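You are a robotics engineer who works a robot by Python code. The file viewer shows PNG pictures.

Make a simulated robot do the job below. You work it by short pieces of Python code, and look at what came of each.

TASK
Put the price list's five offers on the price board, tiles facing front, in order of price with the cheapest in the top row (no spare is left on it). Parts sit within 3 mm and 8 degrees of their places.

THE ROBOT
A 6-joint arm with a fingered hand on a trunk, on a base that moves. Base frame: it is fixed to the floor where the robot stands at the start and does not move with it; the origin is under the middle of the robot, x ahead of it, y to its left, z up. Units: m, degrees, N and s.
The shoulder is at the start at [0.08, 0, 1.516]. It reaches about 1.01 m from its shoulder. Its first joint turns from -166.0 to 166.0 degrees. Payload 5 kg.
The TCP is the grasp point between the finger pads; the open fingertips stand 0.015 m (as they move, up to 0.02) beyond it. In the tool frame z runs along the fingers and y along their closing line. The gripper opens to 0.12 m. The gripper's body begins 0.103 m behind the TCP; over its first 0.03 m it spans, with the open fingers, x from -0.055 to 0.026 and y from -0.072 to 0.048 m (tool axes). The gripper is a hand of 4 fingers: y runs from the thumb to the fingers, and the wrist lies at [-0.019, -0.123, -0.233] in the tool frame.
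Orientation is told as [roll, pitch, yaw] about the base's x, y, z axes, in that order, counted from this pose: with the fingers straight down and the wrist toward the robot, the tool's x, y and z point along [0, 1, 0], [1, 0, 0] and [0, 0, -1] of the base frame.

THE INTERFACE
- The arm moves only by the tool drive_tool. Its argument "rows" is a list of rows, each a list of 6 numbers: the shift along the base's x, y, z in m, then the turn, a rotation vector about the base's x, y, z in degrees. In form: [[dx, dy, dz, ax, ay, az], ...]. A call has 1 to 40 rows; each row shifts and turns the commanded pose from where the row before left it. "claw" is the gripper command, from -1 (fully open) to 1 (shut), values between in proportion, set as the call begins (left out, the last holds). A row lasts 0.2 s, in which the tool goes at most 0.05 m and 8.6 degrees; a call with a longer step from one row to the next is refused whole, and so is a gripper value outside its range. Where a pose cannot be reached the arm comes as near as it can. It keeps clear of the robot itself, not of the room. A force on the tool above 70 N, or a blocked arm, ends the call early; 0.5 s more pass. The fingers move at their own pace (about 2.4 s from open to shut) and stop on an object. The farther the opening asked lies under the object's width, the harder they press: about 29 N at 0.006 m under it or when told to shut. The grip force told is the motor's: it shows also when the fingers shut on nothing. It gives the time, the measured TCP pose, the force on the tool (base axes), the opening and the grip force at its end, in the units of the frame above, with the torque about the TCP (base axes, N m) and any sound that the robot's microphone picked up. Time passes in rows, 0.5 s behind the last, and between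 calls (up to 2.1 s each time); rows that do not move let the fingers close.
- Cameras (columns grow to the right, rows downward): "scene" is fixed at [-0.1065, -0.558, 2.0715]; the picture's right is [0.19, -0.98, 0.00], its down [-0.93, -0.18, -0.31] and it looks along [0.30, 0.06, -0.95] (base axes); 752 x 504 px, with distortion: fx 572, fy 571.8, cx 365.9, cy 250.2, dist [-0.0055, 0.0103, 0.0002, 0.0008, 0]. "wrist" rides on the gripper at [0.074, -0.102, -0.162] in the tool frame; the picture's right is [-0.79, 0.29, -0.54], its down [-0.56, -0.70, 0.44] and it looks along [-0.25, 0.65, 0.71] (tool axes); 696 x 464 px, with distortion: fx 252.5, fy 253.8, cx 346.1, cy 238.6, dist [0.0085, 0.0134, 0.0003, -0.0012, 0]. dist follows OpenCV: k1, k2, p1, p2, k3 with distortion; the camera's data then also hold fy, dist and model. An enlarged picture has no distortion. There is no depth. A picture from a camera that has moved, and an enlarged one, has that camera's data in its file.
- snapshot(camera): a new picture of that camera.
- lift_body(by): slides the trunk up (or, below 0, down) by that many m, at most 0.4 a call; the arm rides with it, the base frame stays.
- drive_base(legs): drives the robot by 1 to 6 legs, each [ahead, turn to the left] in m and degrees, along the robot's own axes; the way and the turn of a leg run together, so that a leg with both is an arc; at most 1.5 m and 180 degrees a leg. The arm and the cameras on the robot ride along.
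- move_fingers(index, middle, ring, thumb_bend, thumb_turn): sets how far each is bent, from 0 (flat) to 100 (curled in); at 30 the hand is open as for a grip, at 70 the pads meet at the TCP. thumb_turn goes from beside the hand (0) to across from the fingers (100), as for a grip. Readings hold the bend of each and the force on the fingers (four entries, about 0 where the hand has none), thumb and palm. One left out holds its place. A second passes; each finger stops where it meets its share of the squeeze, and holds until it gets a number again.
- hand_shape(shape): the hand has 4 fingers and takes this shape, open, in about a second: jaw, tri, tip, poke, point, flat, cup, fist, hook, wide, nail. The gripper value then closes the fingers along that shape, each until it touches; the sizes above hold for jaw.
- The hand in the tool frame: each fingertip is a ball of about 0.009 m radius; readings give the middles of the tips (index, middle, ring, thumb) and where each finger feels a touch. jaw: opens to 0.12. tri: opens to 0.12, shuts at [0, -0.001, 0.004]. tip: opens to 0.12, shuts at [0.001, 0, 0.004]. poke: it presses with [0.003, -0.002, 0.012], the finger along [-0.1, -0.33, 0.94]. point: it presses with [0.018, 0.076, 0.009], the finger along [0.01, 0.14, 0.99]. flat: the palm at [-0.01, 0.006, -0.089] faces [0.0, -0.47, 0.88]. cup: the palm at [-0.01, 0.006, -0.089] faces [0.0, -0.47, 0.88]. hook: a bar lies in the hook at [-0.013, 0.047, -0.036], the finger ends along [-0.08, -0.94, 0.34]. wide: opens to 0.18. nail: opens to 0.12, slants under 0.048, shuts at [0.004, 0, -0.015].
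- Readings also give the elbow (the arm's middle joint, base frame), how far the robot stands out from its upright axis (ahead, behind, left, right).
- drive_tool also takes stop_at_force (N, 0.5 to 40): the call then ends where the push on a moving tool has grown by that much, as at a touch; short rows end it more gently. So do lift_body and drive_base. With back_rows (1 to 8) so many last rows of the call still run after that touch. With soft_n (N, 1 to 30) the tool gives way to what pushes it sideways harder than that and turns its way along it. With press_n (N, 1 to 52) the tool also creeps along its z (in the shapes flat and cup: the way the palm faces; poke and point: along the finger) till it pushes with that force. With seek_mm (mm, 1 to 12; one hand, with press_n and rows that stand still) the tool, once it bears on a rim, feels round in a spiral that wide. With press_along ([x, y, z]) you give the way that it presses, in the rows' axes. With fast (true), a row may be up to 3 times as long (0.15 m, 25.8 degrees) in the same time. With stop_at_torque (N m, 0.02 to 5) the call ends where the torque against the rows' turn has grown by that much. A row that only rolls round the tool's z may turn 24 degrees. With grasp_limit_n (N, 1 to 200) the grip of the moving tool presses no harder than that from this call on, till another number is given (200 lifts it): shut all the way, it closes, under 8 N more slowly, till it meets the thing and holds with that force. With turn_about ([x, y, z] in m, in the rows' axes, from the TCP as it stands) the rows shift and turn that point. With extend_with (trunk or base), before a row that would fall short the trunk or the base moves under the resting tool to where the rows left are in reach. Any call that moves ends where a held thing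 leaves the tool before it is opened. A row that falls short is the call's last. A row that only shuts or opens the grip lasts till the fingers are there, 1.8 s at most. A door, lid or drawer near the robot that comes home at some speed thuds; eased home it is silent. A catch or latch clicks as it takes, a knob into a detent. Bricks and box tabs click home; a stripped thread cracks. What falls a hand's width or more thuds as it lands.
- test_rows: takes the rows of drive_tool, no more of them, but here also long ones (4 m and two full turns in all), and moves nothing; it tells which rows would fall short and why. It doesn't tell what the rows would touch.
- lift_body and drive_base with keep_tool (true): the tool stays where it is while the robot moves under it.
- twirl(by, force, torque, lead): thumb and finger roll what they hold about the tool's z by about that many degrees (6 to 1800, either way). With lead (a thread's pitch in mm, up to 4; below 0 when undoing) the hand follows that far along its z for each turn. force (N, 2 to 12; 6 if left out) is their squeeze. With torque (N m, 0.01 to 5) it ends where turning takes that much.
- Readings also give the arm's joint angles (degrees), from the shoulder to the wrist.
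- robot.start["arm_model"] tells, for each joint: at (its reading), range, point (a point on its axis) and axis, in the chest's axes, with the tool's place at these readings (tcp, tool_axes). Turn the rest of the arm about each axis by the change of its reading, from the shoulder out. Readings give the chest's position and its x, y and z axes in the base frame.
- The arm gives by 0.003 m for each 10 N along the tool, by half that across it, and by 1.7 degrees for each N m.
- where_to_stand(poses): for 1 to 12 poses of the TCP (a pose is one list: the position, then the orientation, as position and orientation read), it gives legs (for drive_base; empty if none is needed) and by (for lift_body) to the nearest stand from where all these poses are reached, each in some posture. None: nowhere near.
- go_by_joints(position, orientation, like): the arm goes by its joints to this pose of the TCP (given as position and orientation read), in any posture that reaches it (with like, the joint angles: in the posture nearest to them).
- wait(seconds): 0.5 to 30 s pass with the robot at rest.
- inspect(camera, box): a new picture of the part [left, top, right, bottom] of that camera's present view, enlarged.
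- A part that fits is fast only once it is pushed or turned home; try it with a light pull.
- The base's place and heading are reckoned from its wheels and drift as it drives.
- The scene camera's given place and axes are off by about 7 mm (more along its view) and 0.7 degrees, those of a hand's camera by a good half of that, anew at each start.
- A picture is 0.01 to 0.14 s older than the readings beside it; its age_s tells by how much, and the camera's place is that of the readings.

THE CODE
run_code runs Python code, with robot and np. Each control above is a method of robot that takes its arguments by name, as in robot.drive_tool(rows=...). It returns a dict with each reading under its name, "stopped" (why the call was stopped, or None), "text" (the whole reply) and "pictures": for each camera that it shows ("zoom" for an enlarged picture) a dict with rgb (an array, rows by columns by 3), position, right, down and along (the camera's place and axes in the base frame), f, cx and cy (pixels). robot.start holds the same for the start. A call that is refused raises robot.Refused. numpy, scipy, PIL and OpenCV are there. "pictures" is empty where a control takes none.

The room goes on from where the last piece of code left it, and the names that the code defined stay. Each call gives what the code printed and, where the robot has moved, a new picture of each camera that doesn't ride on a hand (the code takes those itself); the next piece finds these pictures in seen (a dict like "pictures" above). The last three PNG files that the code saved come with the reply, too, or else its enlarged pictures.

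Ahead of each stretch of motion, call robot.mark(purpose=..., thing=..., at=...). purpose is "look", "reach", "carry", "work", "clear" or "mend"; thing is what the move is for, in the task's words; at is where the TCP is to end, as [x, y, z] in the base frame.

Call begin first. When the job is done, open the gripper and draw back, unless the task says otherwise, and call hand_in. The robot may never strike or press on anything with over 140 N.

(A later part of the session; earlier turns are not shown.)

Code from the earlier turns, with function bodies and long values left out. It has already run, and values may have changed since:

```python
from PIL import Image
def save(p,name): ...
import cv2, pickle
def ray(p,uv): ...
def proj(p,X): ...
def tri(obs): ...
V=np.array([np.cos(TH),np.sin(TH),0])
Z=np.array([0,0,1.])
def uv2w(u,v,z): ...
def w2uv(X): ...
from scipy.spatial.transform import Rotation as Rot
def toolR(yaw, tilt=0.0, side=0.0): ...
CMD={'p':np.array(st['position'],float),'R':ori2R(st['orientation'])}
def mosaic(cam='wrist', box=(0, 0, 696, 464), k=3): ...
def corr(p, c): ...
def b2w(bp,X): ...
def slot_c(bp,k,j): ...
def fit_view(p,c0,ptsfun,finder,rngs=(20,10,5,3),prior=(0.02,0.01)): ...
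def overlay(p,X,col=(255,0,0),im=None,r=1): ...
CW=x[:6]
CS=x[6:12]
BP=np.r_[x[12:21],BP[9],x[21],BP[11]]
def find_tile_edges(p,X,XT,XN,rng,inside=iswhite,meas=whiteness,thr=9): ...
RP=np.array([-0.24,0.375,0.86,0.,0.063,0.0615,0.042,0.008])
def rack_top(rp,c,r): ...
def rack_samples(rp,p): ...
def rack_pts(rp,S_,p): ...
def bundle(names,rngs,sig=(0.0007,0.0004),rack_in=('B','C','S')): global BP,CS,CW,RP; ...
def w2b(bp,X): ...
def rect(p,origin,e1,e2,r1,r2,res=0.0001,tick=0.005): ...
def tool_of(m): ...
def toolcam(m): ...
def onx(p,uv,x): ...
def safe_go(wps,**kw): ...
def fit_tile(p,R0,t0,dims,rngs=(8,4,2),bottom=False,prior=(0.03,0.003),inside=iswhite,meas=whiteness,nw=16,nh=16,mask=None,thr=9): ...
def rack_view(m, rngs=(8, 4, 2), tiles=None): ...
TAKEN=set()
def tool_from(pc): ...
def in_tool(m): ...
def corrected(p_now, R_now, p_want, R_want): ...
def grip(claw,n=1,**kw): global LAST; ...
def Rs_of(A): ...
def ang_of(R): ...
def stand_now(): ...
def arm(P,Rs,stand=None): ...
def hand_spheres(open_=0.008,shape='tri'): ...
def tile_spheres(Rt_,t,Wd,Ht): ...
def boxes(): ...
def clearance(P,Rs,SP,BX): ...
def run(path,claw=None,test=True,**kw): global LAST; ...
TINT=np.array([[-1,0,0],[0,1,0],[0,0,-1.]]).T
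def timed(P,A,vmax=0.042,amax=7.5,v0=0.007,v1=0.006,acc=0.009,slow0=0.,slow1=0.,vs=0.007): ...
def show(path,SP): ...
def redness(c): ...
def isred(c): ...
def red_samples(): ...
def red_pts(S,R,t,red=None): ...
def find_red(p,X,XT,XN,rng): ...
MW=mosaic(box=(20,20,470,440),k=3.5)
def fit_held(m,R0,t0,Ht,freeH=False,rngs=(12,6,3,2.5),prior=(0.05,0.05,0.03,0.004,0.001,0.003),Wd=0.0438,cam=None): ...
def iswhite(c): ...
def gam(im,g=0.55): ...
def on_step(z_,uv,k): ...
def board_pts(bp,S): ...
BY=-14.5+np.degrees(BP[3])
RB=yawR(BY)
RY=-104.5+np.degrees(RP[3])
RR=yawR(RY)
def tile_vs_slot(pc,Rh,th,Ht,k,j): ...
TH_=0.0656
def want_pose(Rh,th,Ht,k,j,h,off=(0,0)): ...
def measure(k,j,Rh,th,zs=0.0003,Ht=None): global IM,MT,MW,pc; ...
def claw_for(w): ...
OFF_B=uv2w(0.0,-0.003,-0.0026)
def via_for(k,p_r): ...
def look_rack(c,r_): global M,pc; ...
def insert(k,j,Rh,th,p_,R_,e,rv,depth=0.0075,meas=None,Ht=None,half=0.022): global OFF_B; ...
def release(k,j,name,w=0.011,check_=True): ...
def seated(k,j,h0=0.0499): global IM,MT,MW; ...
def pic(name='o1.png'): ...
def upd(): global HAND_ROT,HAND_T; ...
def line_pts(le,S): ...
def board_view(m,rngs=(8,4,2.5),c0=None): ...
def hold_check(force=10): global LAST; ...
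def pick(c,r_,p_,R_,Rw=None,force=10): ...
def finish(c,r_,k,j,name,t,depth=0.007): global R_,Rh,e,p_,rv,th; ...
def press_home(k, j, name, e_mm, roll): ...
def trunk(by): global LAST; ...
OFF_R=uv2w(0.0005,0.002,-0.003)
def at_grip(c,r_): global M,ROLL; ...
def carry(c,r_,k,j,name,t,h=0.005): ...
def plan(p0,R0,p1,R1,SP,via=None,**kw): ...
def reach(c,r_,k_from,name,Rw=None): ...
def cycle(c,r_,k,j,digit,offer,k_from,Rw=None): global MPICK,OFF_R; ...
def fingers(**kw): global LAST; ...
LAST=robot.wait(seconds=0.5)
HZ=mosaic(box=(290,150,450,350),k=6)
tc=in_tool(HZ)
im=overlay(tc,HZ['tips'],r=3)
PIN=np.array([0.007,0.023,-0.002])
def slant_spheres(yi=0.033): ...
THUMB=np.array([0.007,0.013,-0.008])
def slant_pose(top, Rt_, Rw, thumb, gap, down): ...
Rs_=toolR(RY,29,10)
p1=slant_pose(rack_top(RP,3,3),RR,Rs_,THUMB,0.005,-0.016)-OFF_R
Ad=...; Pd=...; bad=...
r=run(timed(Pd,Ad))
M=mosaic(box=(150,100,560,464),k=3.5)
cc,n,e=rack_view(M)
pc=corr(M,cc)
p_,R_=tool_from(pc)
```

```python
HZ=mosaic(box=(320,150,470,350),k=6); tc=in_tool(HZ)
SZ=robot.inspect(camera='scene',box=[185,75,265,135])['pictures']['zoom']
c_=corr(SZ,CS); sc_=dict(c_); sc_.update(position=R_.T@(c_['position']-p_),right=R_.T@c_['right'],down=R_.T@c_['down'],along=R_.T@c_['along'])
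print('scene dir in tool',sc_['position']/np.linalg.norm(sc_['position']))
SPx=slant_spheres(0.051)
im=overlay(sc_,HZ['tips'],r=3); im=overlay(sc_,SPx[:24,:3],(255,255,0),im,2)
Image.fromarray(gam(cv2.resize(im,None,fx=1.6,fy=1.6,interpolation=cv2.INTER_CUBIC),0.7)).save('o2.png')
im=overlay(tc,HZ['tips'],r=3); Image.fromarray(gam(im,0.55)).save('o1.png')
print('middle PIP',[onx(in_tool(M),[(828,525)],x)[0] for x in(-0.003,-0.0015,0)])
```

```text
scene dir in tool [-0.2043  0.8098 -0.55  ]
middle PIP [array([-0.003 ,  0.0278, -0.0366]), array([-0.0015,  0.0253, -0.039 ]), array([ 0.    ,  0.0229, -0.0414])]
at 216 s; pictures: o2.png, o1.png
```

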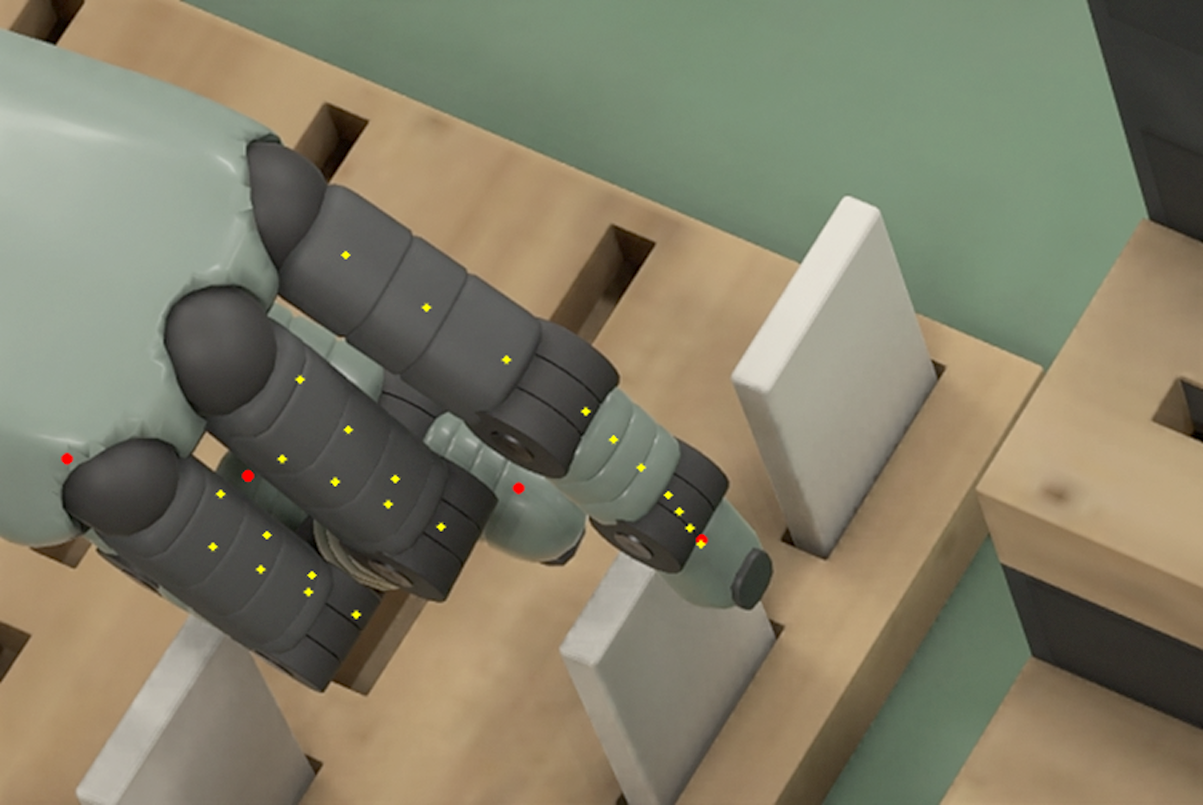

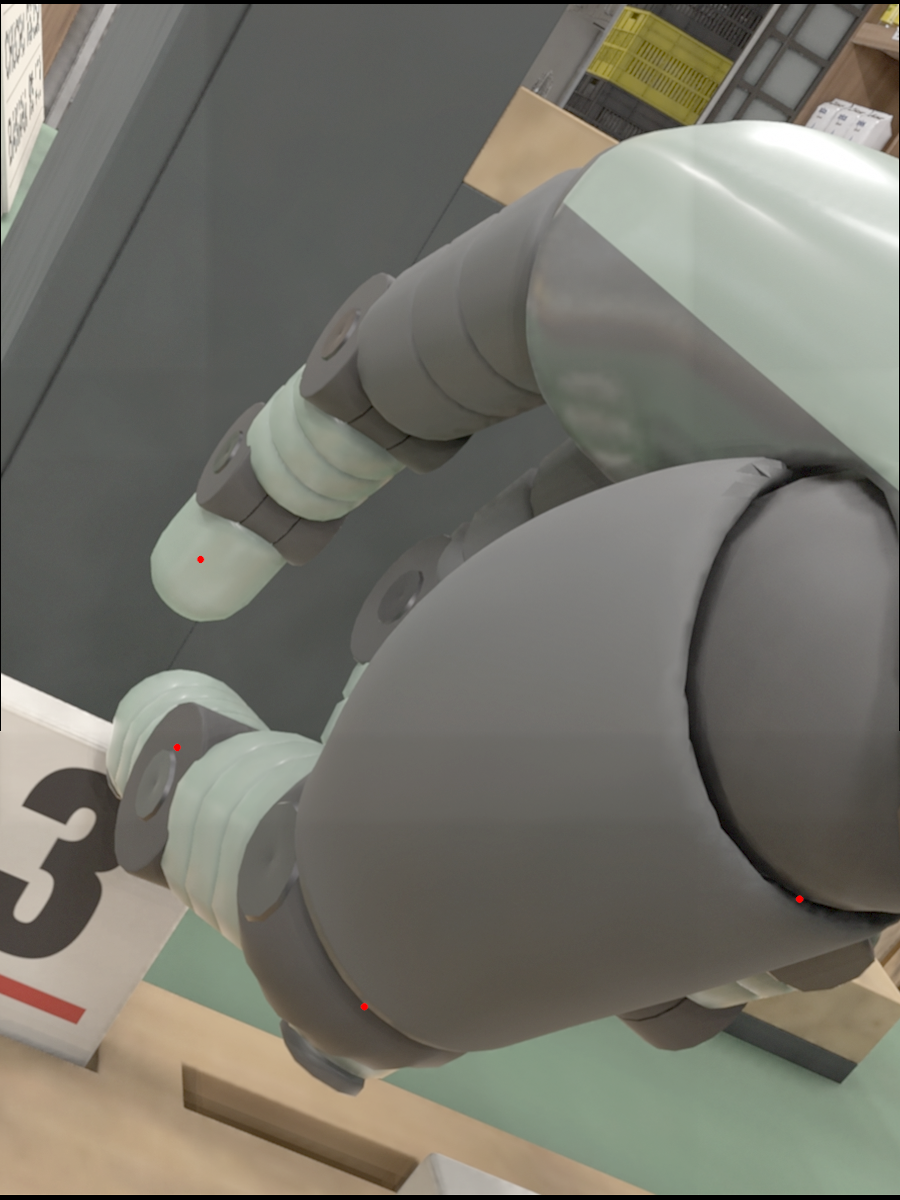

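```python
SW=robot.inspect(camera='scene',box=[140,70,280,205])['pictures']['zoom']
def pts():
    p=corr(SW,CS); S_=rack_samples(RP,p); keep=np.array([(int(a),int(b)) not in TAKEN for a,b in S_[:,4:6]]); return rack_pts(RP,S_[keep],p)
cS,good,mm,nn,res=fit_view(SW,CS,pts,find_tile_edges,rngs=(12,6,3),prior=(0.002,0.002)); print(good.sum(),np.median(np.abs(res)),np.degrees(cS[:3]-CS[:3]),(cS[3:]-CS[3:])*1000)
c_=corr(SZ,cS); sc_=dict(c_); sc_.update(position=R_.T@(c_['position']-p_),right=R_.T@c_['right'],down=R_.T@c_['down'],along=R_.T@c_['along'])
for nm,i,s_uv,w_uv in(('index',0,(718/1.6,562/1.6),(206,566)),('thumb',3,(540/1.6,517/1.6),(178,742))):
    X,res=tri([(sc_,s_uv),(tc,w_uv)]); print(nm,X*1000,(X-HZ['tips'][i])*1000,np.round(res,4))
im=overlay(c_,rack_pts(RP,rack_samples(RP,c_),c_)[0]); FO=np.array([-0.0013,0.0023,0.003])
for t in HZ['tips'][[0,3]]+FO:
    q=proj(sc_,t)[0]; cv2.circle(im,(int(q[0]),int(q[1])),int(0.009*sc_['f']/((t-sc_['position'])@sc_['along'])),(255,255,0),1)
Image.fromarray(gam(cv2.resize(im,None,fx=1.6,fy=1.6,interpolation=cv2.INTER_CUBIC),0.7)).save('o2.png')
```

```text
68 0.09593203682989132 [ 0.0303  0.0097 -0.0584] [ 0.0797  0.1576 -0.1034]
index [ 5.7954 53.9119  7.6645] [-2.3046  2.5119  3.1645] [0.0004 0.0004]
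thumb [ 3.7006 14.9086 -1.9654] [-2.2994  3.8086  4.2346] [0.0005 0.0005]
at 216 s; pictures: o2.png
```

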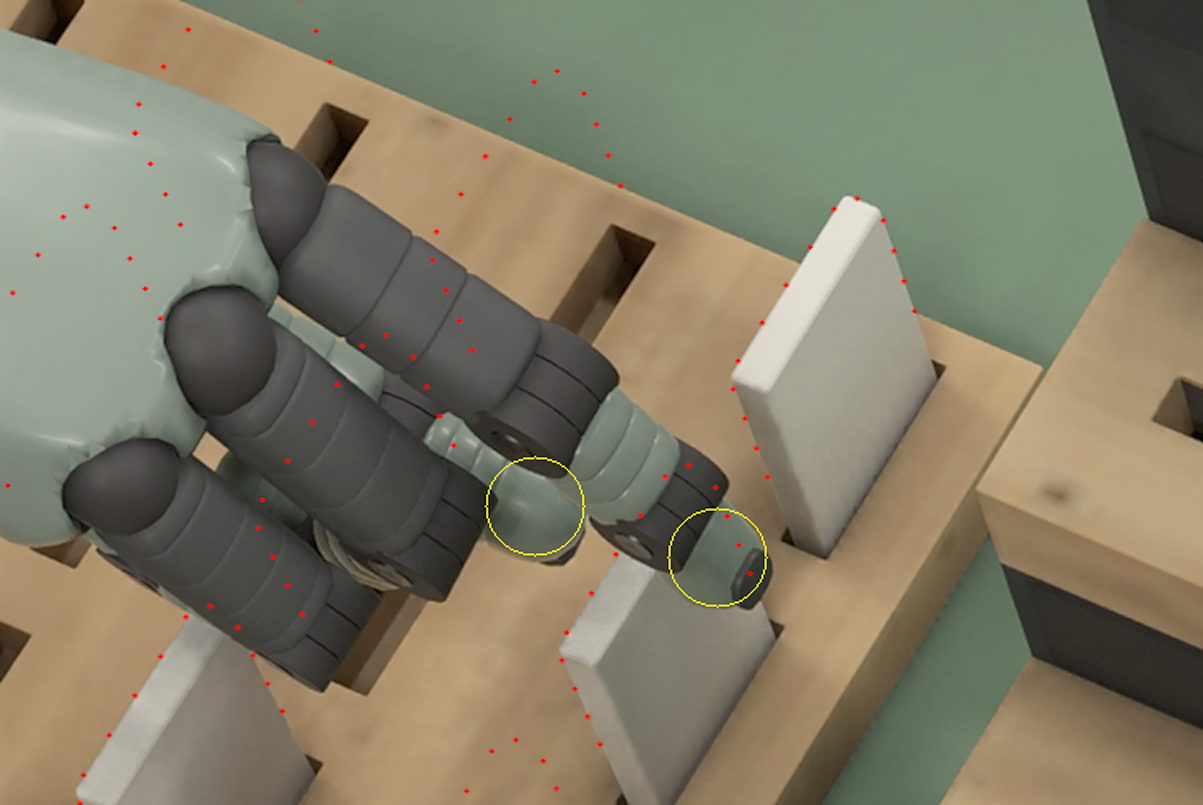

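```python
FO=np.array([-0.002,0.0028,0.0034])
def yz(o1,o2):
    (pa,ua),(pb,ub)=o1,o2; ra,rb=ray(pa,ua)[0],ray(pb,ub)[0]
    t=np.linalg.solve(np.c_[ra[1:],-rb[1:]],(pb['position']-pa['position'])[1:])
    return pa['position']+ra*t[0]-FO,pb['position']+rb*t[1]-FO
for nm,w_uv,s_uv in(('DIP',(228,453),(632,545)),('PIP',(341,335),(511,442)),('midPIP',(401,598),(392,573))):
    a,b=yz((tc,w_uv),(sc_,np.array(s_uv)/1.6)); print(nm,a*1000,b[0]*1000)
print('MCP ball centres',onx(sc_,np.array([(290,200),(220,350),(122,487)])/1.6,0.0))
```

```text
DIP [ 18.6275  54.2481 -15.3005] 0.2985281733773864
PIP [ 21.6497  53.3955 -45.8613] 2.1993401752439783
midPIP [ -2.6207  27.9106 -37.676 ] -23.034178871613133
MCP ball centres [[ 0.      0.0946 -0.1251]
 [ 0.     -0.0136 -0.0561]
 [ 0.     -0.1499  0.0242]]
at 216 s; pictures: none, as the robot has not moved
```

```python
def slant_spheres(yi=0.031):
    S_=[]
    def chain(pts,n=3):
        for a,b in zip(pts[:-1],pts[1:]):
            for t in np.linspace(0,1,n,endpoint=False): S_.append(np.array(a)*(1-t)+np.array(b)*t)
        S_.append(np.array(pts[-1]))
    d=yi-0.031
    chain([(0.0075,yi,0.005,.0095),(0.009,0.0395+0.72*d,-0.014,.0095),(0.012,0.0462+0.35*d,-0.043,.0105),(0.014,0.035,-0.088,.014)])
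    chain([(-0.013,-0.024,-0.033,.009),(-0.013,-0.002,-0.026,.0095),(-0.013,0.028,-0.038,.011),(-0.009,0.038,-0.085,.014)])
    chain([(-0.033,-0.003,-0.048,.01),(-0.033,0.022,-0.04,.011),(-0.033,0.035,-0.086,.014)])
    chain([(0.006,0.011,-0.006,.0095),(0.005,-0.007,-0.024,.011),(0.003,-0.027,-0.051,.014),(0,-0.04,-0.11,.022)])
    for x in(0.005,-0.03): chain([(x,0.025,-0.1,.024),(x,-0.04,-0.14,.03)],2)
    chain([(-0.019,-0.06,-0.15,.042),(-0.019,-0.123,-0.233,.055)],2)
    S_.append(np.array([0.078,-0.11,-0.17,.03]))
    S_=np.array(S_); S_[:,:3]+=FO; return S_
THUMB=np.array([0.0066,0.0113,-0.006])+FO
Rs_=toolR(RY,27,10)
def slant_down(top,Rt_,Rw,p_,R_,down=0.009):
    a=corrected(p_,R_,slant_pose(top,Rt_,Rw,THUMB,0.004,down-0.004),Rw); b=corrected(p_,R_,slant_pose(top,Rt_,Rw,THUMB,-0.0003,down),Rw)
    return safe_go([a+(0.004,),b],step=0.012,nmin=4)
r=slant_down(rack_top(RP,3,3),RR,Rs_,p_,R_)
M=mosaic(box=(150,100,560,464),k=3.5); cc,n,e=rack_view(M); pc=corr(M,cc); p_,R_=tool_from(pc)
print('thumb in tile frame',RR.T@(p_+R_@THUMB-rack_top(RP,3,3))*1000, r['finger forces'])
r=fingers(index=60,middle=86)
for i in range(3):
    if LAST['finger forces'][0]>4: break
    LAST=robot.wait(seconds=0.5); print(LAST['bend'],LAST['fingertips'],LAST['finger forces'],LAST.get('touch'))
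MT=mosaic(box=(260,190,400,340),k=6); Image.fromarray(gam(MT['rgb'],0.8)).save('o1.png')
```

```text
t 216.7 uvz [-0.0836  0.5699  0.831 ] ori [11.1, -26.2, -110.3] F [-0.2, -0.5, 0.7] grip 0.0263 0.0 ff [0.0, 0.0, 0.0, 0.0, 0.1, 0.1] stop None q [-17.4, 25.5, 0.0, 49.5, -56.3, -107.0, 127.7] chest z 1.4545
thumb in tile frame [ -0.4084 -13.5935  -9.9544] [0.0, 0.0, 0.0, 0.0, 0.1, 0.1]
t 218.0 bend [52.0, 86.0, 100.0, 80.0, 100.0] tips [[0.0086, 0.0359, 0.0052], [-0.0114, -0.0164, -0.0343], [-0.0327, -0.0113, -0.0738], [0.0068, 0.0135, -0.0068]] ff [1.4, 0.0, 0.1, 0.1, 1.3, 0.1] touch [[0.0096, 0.0288, -0.0009], None, None, [0.0057, 0.0214, -0.0047]] F [0.6, -0.1, 0.4] grip 0.0098 1.3 fingers None
[53.0, 86.0, 100.0, 80.0, 100.0] [[0.0087, 0.034, 0.0052], [-0.0123, -0.016, -0.0351], [-0.0327, -0.0113, -0.0738], [0.0057, 0.0118, -0.0062]] [1.5, 0.0, 0.0, 0.0, 1.5, 0.0] [[0.0074, 0.0278, 0.0006], None, None, [0.0045, 0.0178, -0.0048]]
[53.0, 86.0, 100.0, 79.0, 100.0] [[0.0087, 0.034, 0.0052], [-0.0116, -0.0169, -0.0345], [-0.0327, -0.0113, -0.0738], [0.0057, 0.0118, -0.0062]] [1.6, 0.0, 0.1, 0.0, 1.5, 0.1] [[0.0084, 0.0281, 0.001], None, None, [0.0043, 0.0183, -0.005]]
[53.0, 86.0, 100.0, 79.0, 100.0] [[0.0087, 0.034, 0.0052], [-0.0116, -0.0169, -0.0345], [-0.0327, -0.0113, -0.0738], [0.0057, 0.0118, -0.0062]] [1.6, 0.0, 0.0, 0.0, 1.6, 0.0] [[0.0077, 0.0275, -0.0003], None, None, [0.0033, 0.0182, -0.0055]]
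at 219 s; pictures: scene, o1.png
```

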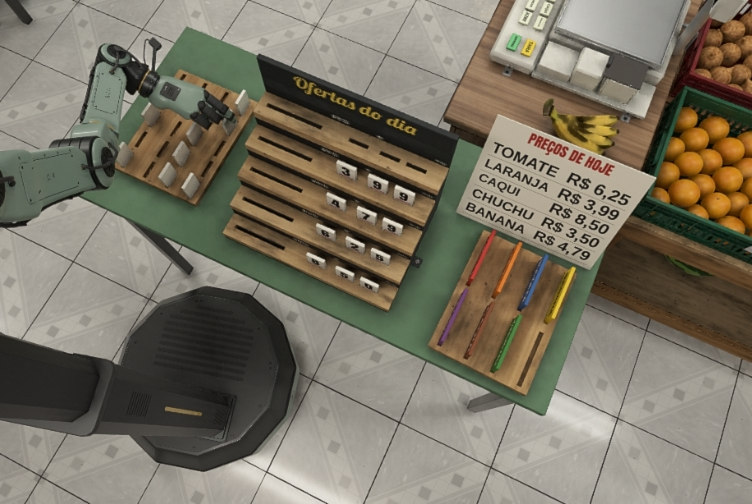

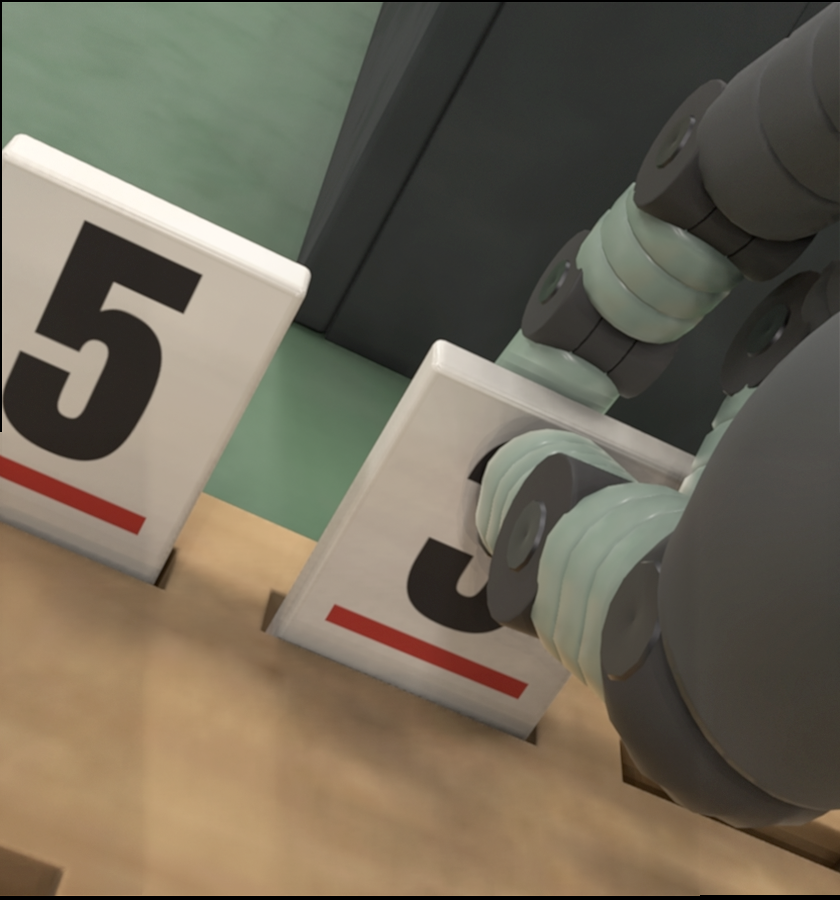

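```python
r=fingers(index=68)
MT=mosaic(box=(260,190,400,340),k=6); Image.fromarray(gam(MT['rgb'],0.8)).save('o1.png')
```

```text
t 220.6 bend [53.0, 86.0, 100.0, 80.0, 100.0] tips [[0.0086, 0.0335, 0.0061], [-0.012, -0.0159, -0.0348], [-0.0327, -0.0113, -0.0738], [0.0047, 0.0117, -0.0047]] ff [1.3, 0.0, 0.1, 0.1, 1.6, 0.1] touch [[0.0089, 0.0285, -0.0014], None, None, [0.0045, 0.0149, -0.0045]] F [-0.7, 0.3, 0.2] grip 0.0102 2.0 fingers None
at 221 s; pictures: scene, o1.png
```

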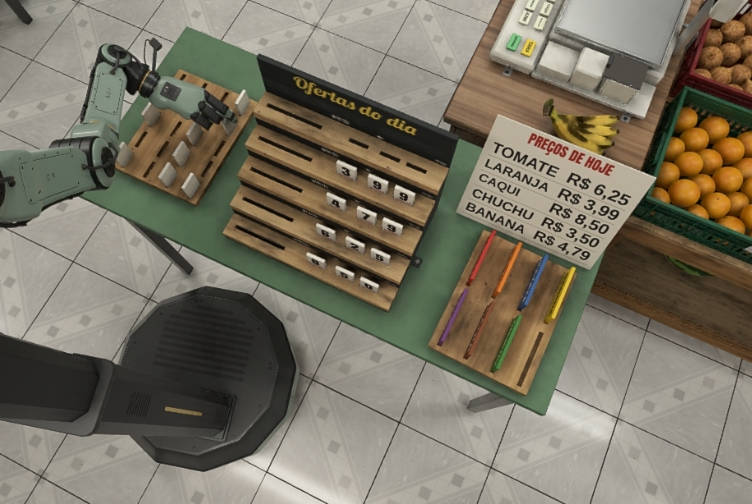

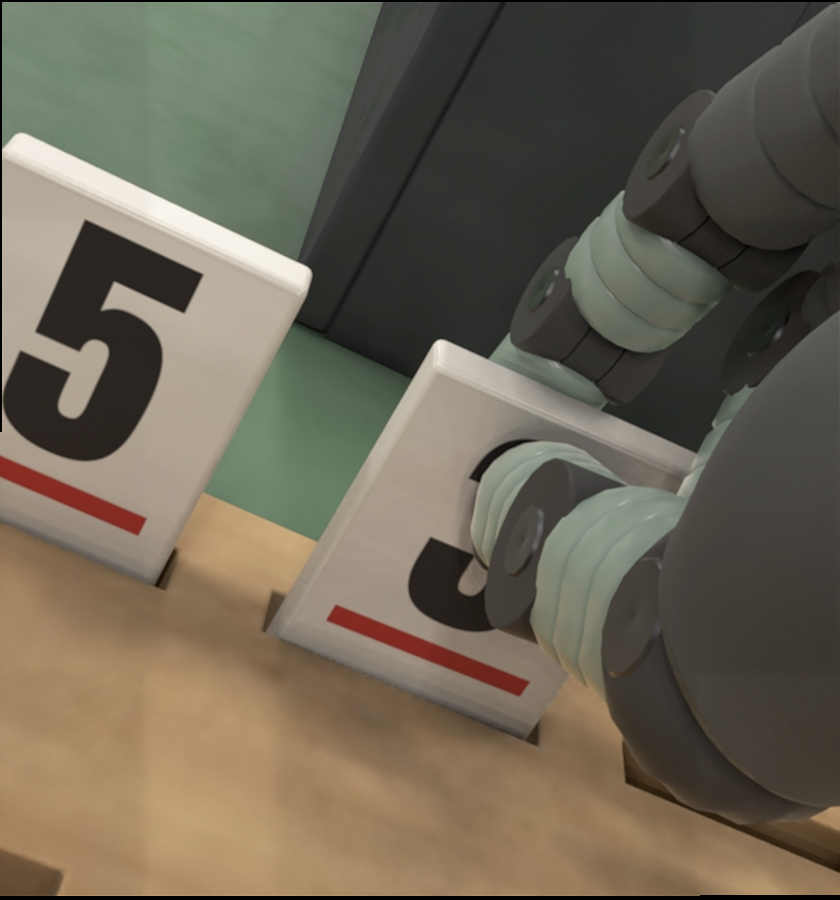

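```python
r=robot.drive_tool(rows=[[0.]*6]*2,grasp_limit_n=25); LAST=r; print(r['clock'],r['bend'],r['fingertips'],r['finger forces'],r.get('touch'),r['finger_force'],r['shape'])
MT=mosaic(box=(260,190,400,340),k=6); Image.fromarray(gam(MT['rgb'],0.8)).save('o1.png')
```

```text
221.5 [53.0, 86.0, 100.0, 77.0, 100.0] [[0.0086, 0.0335, 0.0061], [-0.012, -0.0159, -0.0348], [-0.0327, -0.0113, -0.0738], [0.0053, 0.0113, -0.0043]] [1.5, 0.0, 0.1, 0.0, 1.8, 0.1] [[0.009, 0.0275, -0.002], None, None, [0.0042, 0.0171, -0.0016]] 1.4 fingers
at 221 s; pictures: scene, o1.png
```

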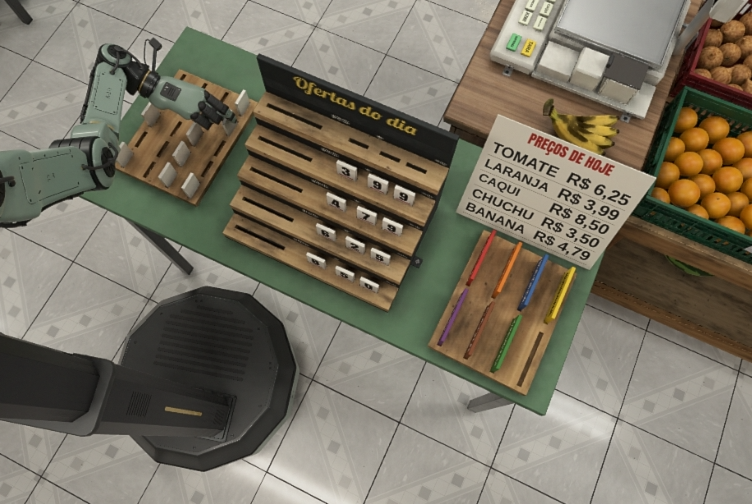

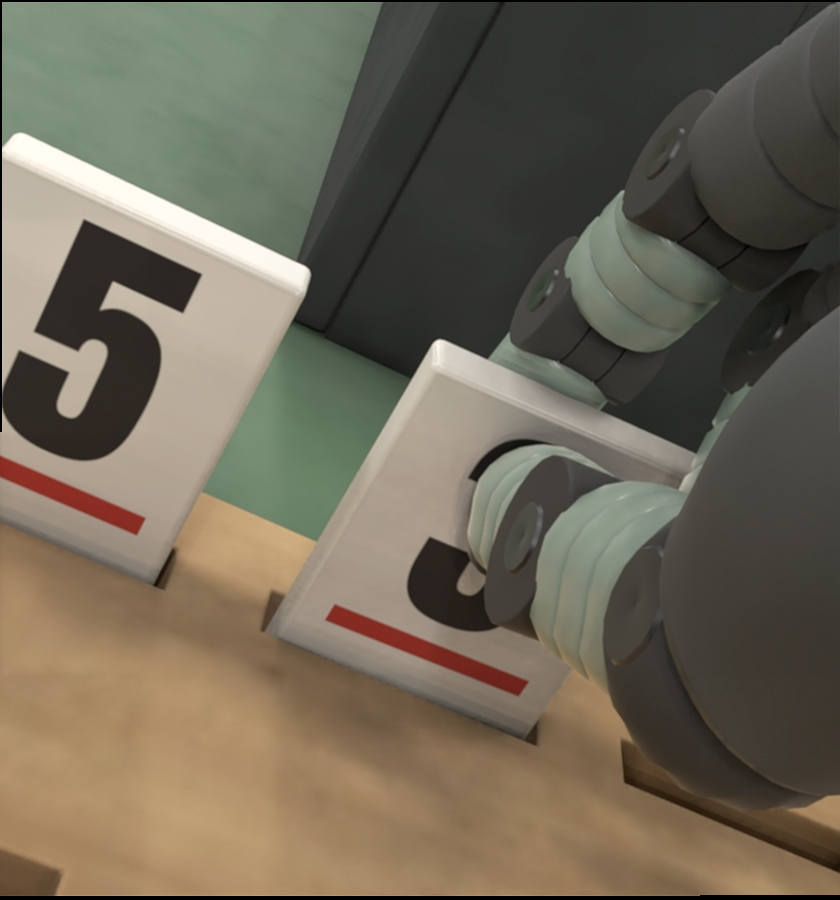

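```python
BOXT=(255,225,385,340); BOXW=(0,60,470,464)
M=mosaic(box=(150,100,560,464),k=3.5); cc,n,e=rack_view(M); pc=corr(M,cc); p_,R_=tool_from(pc)
Rh0=R_.T@RR; th0=R_.T@(rack_top(RP,3,3)-p_); print('by the rack: rot',np.degrees(Rot.from_matrix(TINT.T@Rh0).as_rotvec()),th0*1000)
MT=mosaic(box=BOXT,k=6)
Rh,th,_,IM=fit_held(MT,Rh0,th0,0.052,False,rngs=(12,6,3,2.5),prior=(0.05,0.05,0.05,0.003,0.003,0.0003)); pic('o2.png')
print('tile vs rack',np.degrees(Rot.from_matrix(Rh0.T@Rh).as_rotvec()),Rh0.T@(th-th0)*1000)
TAKEN.add((3,3))
def measure2(k,j,Rh,th,zs=0.0004):
    global MW,MT,pc,IM
    MW=mosaic(box=BOXW,k=3.5); MT=mosaic(box=BOXT,k=6)
    c,n,e=board_view(MW); pc=corr(MW,c); print('board n',n,'res %.2f'%e,end=' ')
    Rh,th,_,IM=fit_held(MT,Rh,th,TH_,False,rngs=(20,12,6,3,2.5),prior=(0.08,0.08,0.08,0.004,0.003,zs))
    return (Rh,th,*tile_vs_slot(pc,Rh,th,TH_,k,j))
def carry2(c,r_,k,j,name,Rh,th,h=0.007,limit=8):
    p1,R1=want_pose(Rh,th,TH_,k,j,h,off=(0,-0.001)); p1=p1-OFF_B
    robot.mark(purpose='carry',thing=name,at=[float(x) for x in want_pose(Rh,th,TH_,k,j,-0.011)[0]])
    SP=np.vstack([slant_spheres(0.033),tile_spheres(Rh,th,0.044,0.066)])
    print('end clearance',clearance(p1[None]+OFF_B,R1[None],SP,boxes()).min())
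    p0=CMD['p']+Z*0.014; d1=(Z-V*0.6)/np.linalg.norm(Z-V*0.6)
    Pd,Ad,bad=plan(p0,CMD['R'],p1,R1,SP,via=np.array([uv2w(-0.03,0.53,1.0),uv2w(0.12,0.5,1.11)]),d1=d1,margin=0.018); assert bad<0.004,bad
    Pd=np.vstack([CMD['p'],Pd]); Ad=np.vstack([Ad[0],Ad])
    r=run(timed(Pd,Ad,slow0=0.012,slow1=0.006,vmax=0.036,acc=0.007),grasp_limit_n=limit); print(r['bend'],r['fingertips'],r.get('touch')); assert not r['stopped']
Rg,tg=Rh,th
carry2(3,3,4,1,'digit tile 3 (CHUCHU 3,50)',Rh,th)
Rh,th,p_,R_,e,rv=measure2(4,1,Rg,tg,0.002); pic(); save(MW,'m.png')
```

```text
by the rack: rot [-26.4678  -9.3882   2.5406] [ 5.7413 28.8243 -6.4989]
held: rot [-24.47  -9.28   5.06] top [ 5.65 28.51 -6.35] H 52.00 n 54 40 res 0.30
tile vs rack [ 2.1848 -0.4872  2.2798] [ 0.0441 -0.2117 -0.2844]
end clearance 0.005599999999999914
plan: len 0.53 worst short 0.0000 J2min -13 J6max 109.7 J1 -18..69 Dmax 0.700 zmax 1.082
t 226.2 uvz [0.2999 0.5419 1.0613] ori [11.0, -23.6, -22.7] F [0.2, -0.1, -0.8] grip 0.0101 1.9 ff [1.2, 0.0, 0.1, 0.0, 1.4, 0.1] stop None q [68.9, 13.0, 0.0, 109.8, 47.7, -81.2, -33.5] chest z 1.4545
[53.0, 86.0, 100.0, 79.0, 100.0] [[0.0086, 0.0335, 0.0061], [-0.012, -0.0159, -0.0348], [-0.0327, -0.0113, -0.0738], [0.0049, 0.0102, -0.0064]] [[0.0078, 0.0274, -0.0006], None, None, [0.0056, 0.0168, -0.0052]]
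board n 159 res 0.34 held: rot [-23.72  -8.78   8.12] top [ 5.78 28.28 -5.51] H 65.60 n 85 40 res 0.13
tile foot vs slot (mm) [-0.44 -0.98  5.12] rot [ 0.54 -0.04  2.54] | tool-cmd [-0.14 -2.14 -3.63] [ 0.26  0.4  -0.46]
at 226 s; pictures: scene, o2.png, o1.png, m.png
```

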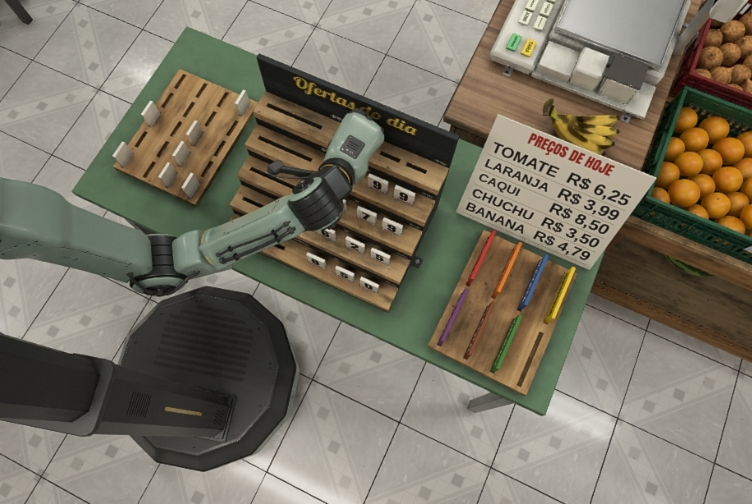

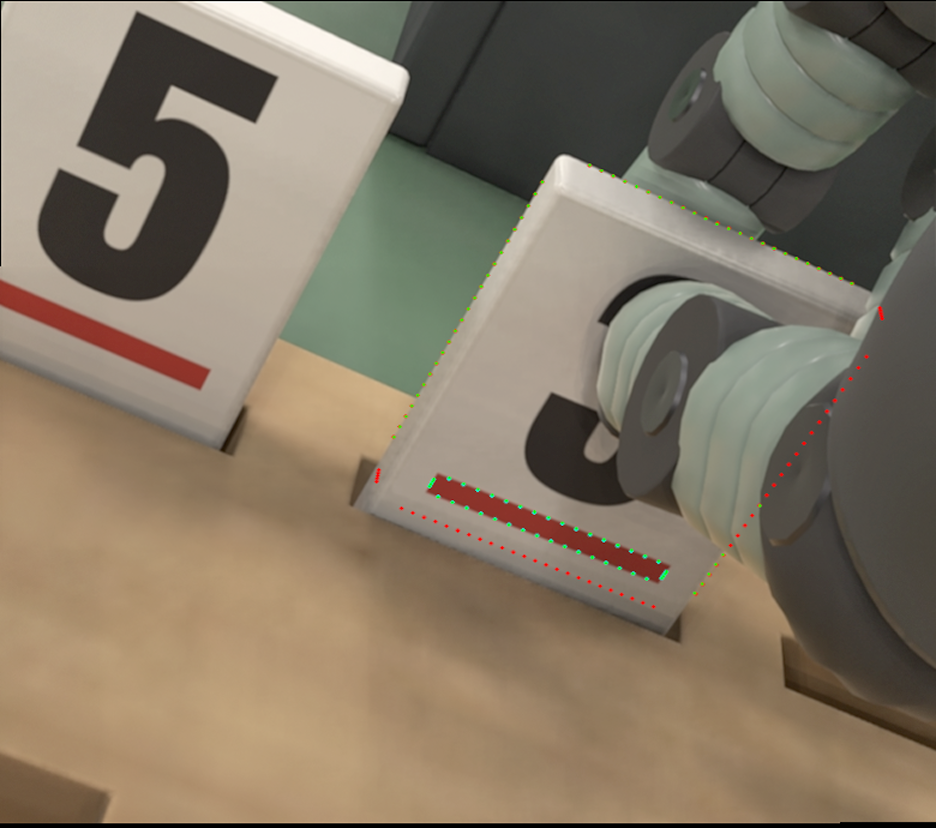

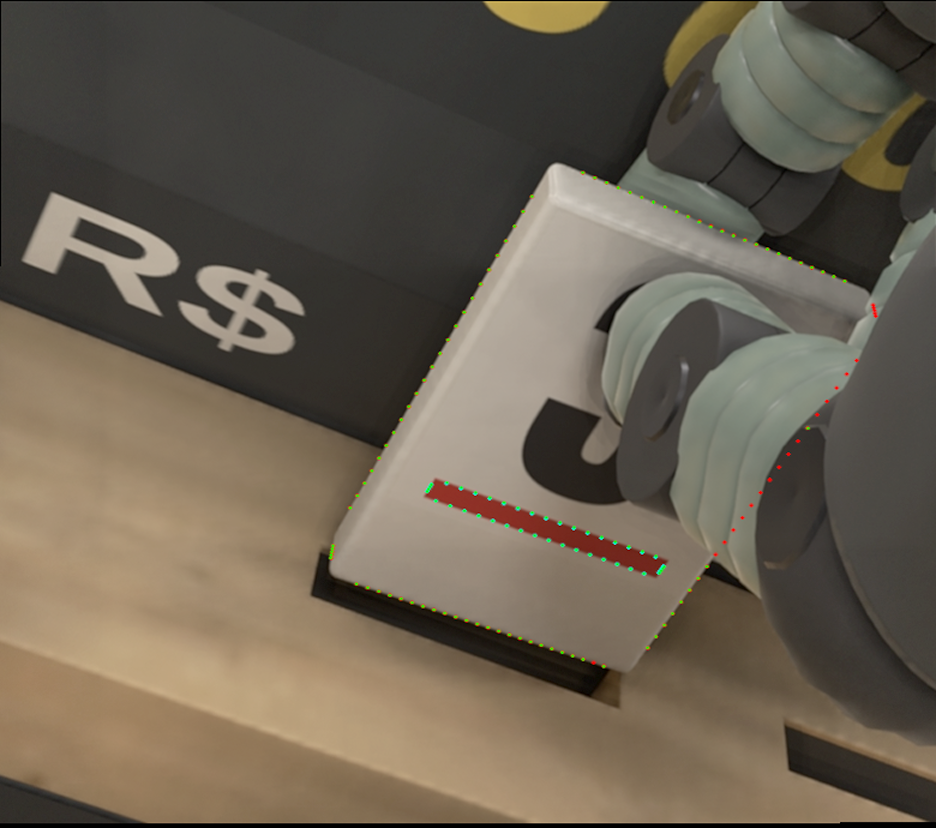

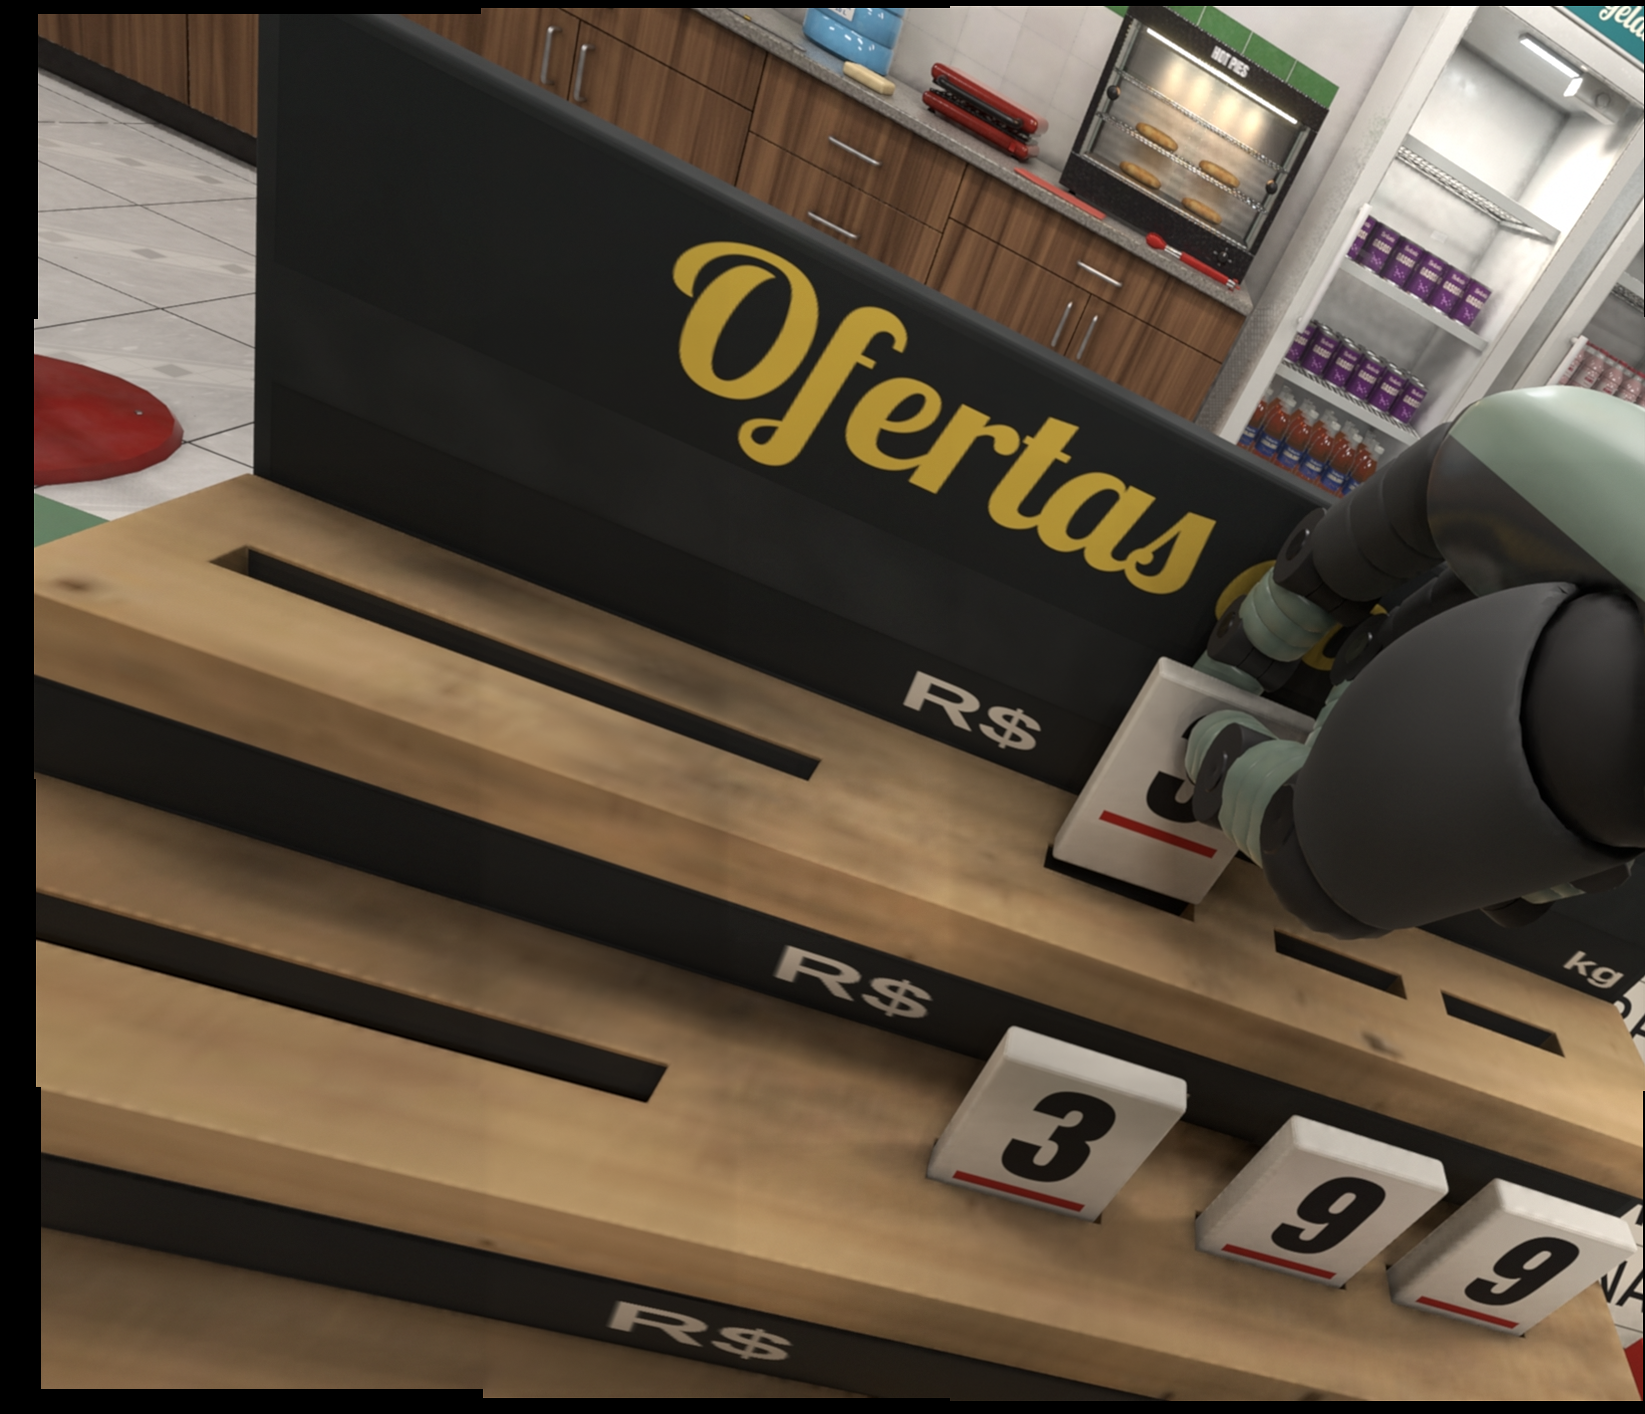

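```python
import io,contextlib
MZ=mosaic(box=(255,330,470,464),k=6); c,n,res=board_view(MW); pz=corr(MZ,c)
for j in(1,2,3):
    with contextlib.redirect_stdout(io.StringIO()):
        R,t,_,im=fit_held(MZ,RB,b2w(BP,slot_c(BP,3,j)+[0,0,0.0497]),0.047,False,rngs=(12,6,3,2.5),prior=(0.03,0.03,0.03,0.003,0.003,0.003),cam=pz)
    print(j,((w2b(BP,t)-slot_c(BP,3,j))*1000).round(2),np.degrees(Rot.from_matrix(RB.T@R).as_rotvec()).round(2))
for zs in(0.003,0.0004,0.0001):
    Rh,th,_,IM=fit_held(MT,Rh,np.array([th[0],th[1],tg[2]]),TH_,False,rngs=(6,3,2.5),prior=(0.08,0.08,0.08,0.004,0.003,zs)); p_,R_,e,rv=tile_vs_slot(pc,Rh,th,TH_,4,1)
```

```text
1 [-0.34 -0.04 49.54] [-0.29 -0.02 -0.02]
2 [ 0.35  0.05 49.39] [-0.34  0.09  0.11]
3 [ 0.72  0.07 49.38] [-0.4   0.13 -0.36]
held: rot [-23.72  -8.78   8.12] top [ 5.78 28.28 -5.51] H 65.60 n 85 40 res 0.14
tile foot vs slot (mm) [-0.44 -0.98  5.12] rot [ 0.54 -0.04  2.54] | tool-cmd [-0.14 -2.14 -3.63] [ 0.26  0.4  -0.46]
held: rot [-23.63  -8.77   8.16] top [ 5.84 28.11 -5.71] H 65.60 n 85 40 res 0.12
tile foot vs slot (mm) [-0.48 -1.1   5.25] rot [ 0.63 -0.04  2.57] | tool-cmd [-0.14 -2.14 -3.63] [ 0.26  0.4  -0.46]
held: rot [-23.31  -8.77   8.24] top [ 6.02 27.57 -6.38] H 65.60 n 85 40 res 0.16
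tile foot vs slot (mm) [-0.62 -1.5   5.67] rot [ 0.95 -0.07  2.63] | tool-cmd [-0.14 -2.14 -3.63] [ 0.26  0.4  -0.46]
at 226 s; pictures: 1504_zoom.png, 1505_zoom.png, 1506_zoom.png
```

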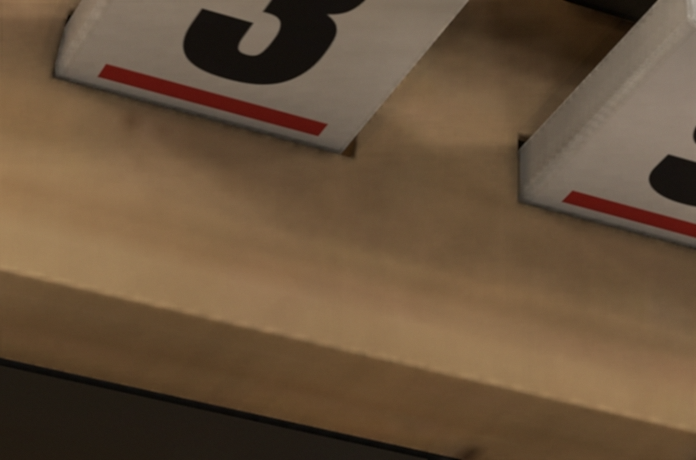

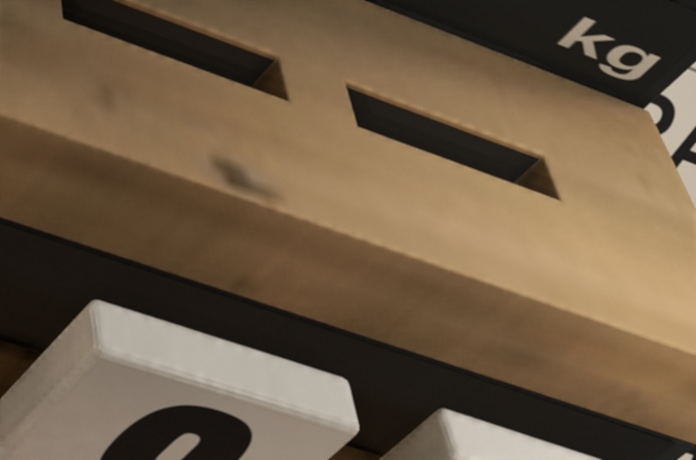

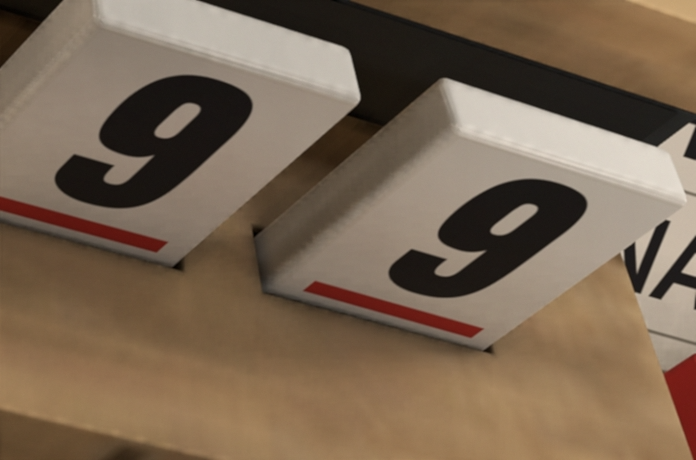

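```python
Rh,th,_,IM=fit_held(MT,Rh,np.array([th[0],th[1],-0.006]),TH_,False,rngs=(6,3,2.5),prior=(0.08,0.08,0.08,0.004,0.003,0.0004)); p_,R_,e,rv=tile_vs_slot(pc,Rh,th,TH_,4,1)
def insert2(k,j,Rh,th,p_,R_,e,rv,depth=0.0135,meas=None,Ht=None,half=0.022):
    global OFF_B
    meas=meas or measure2; Ht=Ht or TH_
    for it in range(3):
        big=max(abs(e[0]),abs(e[1]))*1000+np.abs(rv).max()*0.6*half/0.022
        if big<(1.3 if it==0 else 1.8) and e[2]<0.0075: break
        safe_go([corrected(p_,R_,*want_pose(Rh,th,Ht,k,j,0.0022))],step=0.008,nmin=2)
        Rh,th,p_,R_,e,rv=meas(k,j,Rh,th)
    OFF_B=p_-CMD['p']
    t1=corrected(p_,R_,*want_pose(Rh,th,Ht,k,j,0.0012))
    path=([((CMD['p']+t1[0])/2*np.array([0,0,1])+t1[0]*np.array([1,1,0]),t1[1])] if e[2]>0.0035 else [])+[t1]+[(t1[0]-Z*d_,t1[1]) for d_ in(0.002,0.005)]
    r=run(path,stop_at_force=3)
    Rh2,th2,p_,R_,e,rv=meas(k,j,Rh,th,0.002)
    ok=(not r['stopped']) and e[2]<-0.002
    if ok:
        t2=corrected(p_,R_,*want_pose(Rh2,th2,Ht,k,j,-depth,off=(e[0]*0.5,e[1]*0.5))); p0=CMD['p']
        r=run([(p0+(t2[0]-p0)*s,CMD['R']) for s in(0.25,0.65,1.0)],stop_at_force=3); print(r['finger forces'],r.get('touch'))
        Rh2,th2,p_,R_,e,rv=meas(k,j,Rh2,th2,0.002); ok=e[2]<-0.007
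    return ok,Rh2,th2,p_,R_,e,rv
ok,Rh,th,p_,R_,e,rv=insert2(4,1,Rh,th,p_,R_,e,rv); print(ok); pic()
```

```text
held: rot [-23.69  -8.78   8.13] top [ 5.8  28.23 -5.57] H 65.60 n 85 40 res 0.14
tile foot vs slot (mm) [-0.45 -1.01  5.16] rot [ 0.57 -0.04  2.55] | tool-cmd [-0.14 -2.14 -3.63] [ 0.26  0.4  -0.46]
t 226.8 uvz [0.2997 0.5433 1.0604] ori [10.9, -23.3, -25.0] F [0.6, 0.6, 0.1] grip 0.0101 1.4 ff [1.2, 0.0, 0.1, 0.0, 1.4, 0.0] stop None q [68.0, 12.1, 0.0, 111.0, 45.3, -79.6, -31.4] chest z 1.4545
board n 146 res 0.31 held: rot [-23.75  -8.66   8.13] top [ 5.75 28.34 -5.42] H 65.60 n 84 40 res 0.14
tile foot vs slot (mm) [-0.31  0.16  2.72] rot [ 0.23 -0.02  0.31] | tool-cmd [-0.36 -2.32 -3.14] [ 0.06  0.15 -0.18]
t 227.8 uvz [0.3001 0.5433 1.0531] ori [10.6, -22.9, -25.4] F [-0.1, -0.7, -0.5] grip 0.0101 1.1 ff [1.2, 0.0, 0.1, 0.1, 1.4, 0.1] stop None q [67.6, 11.7, 0.0, 110.6, 44.4, -78.8, -31.5] chest z 1.4545
board n 140 res 0.30 held: rot [-24.19  -8.59   8.31] top [ 5.72 28.5  -5.26] H 65.60 n 56 40 res 0.17
tile foot vs slot (mm) [ 0.16  0.75 -4.21] rot [-0.57 -0.16 -0.  ] | tool-cmd [-0.45 -1.16 -3.39] [-0.1   0.35 -0.4 ]
t 228.8 uvz [0.2995 0.542  1.0423] ori [10.5, -22.9, -25.4] F [0.2, 0.3, -0.2] grip 0.0101 1.2 ff [1.1, 0.0, 0.1, 0.0, 1.4, 0.0] stop None q [67.8, 11.0, 0.0, 109.8, 44.7, -77.8, -32.8] chest z 1.4545
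[1.1, 0.0, 0.1, 0.0, 1.4, 0.0] [[0.0074, 0.027, 0.0001], None, None, [0.0054, 0.0171, -0.0055]]
board n 13 res 0.19 held: rot [-23.38  -8.68   8.27] top [ 5.78 28.25 -5.49] H 65.60 n 50 40 res 0.30
tile foot vs slot (mm) [  0.56   4.4  -13.74] rot [ 0.33 -0.38 -0.13] | tool-cmd [-0.24  2.66 -3.56] [-0.22  0.27 -0.41]
True
at 229 s; pictures: scene, o1.png
```

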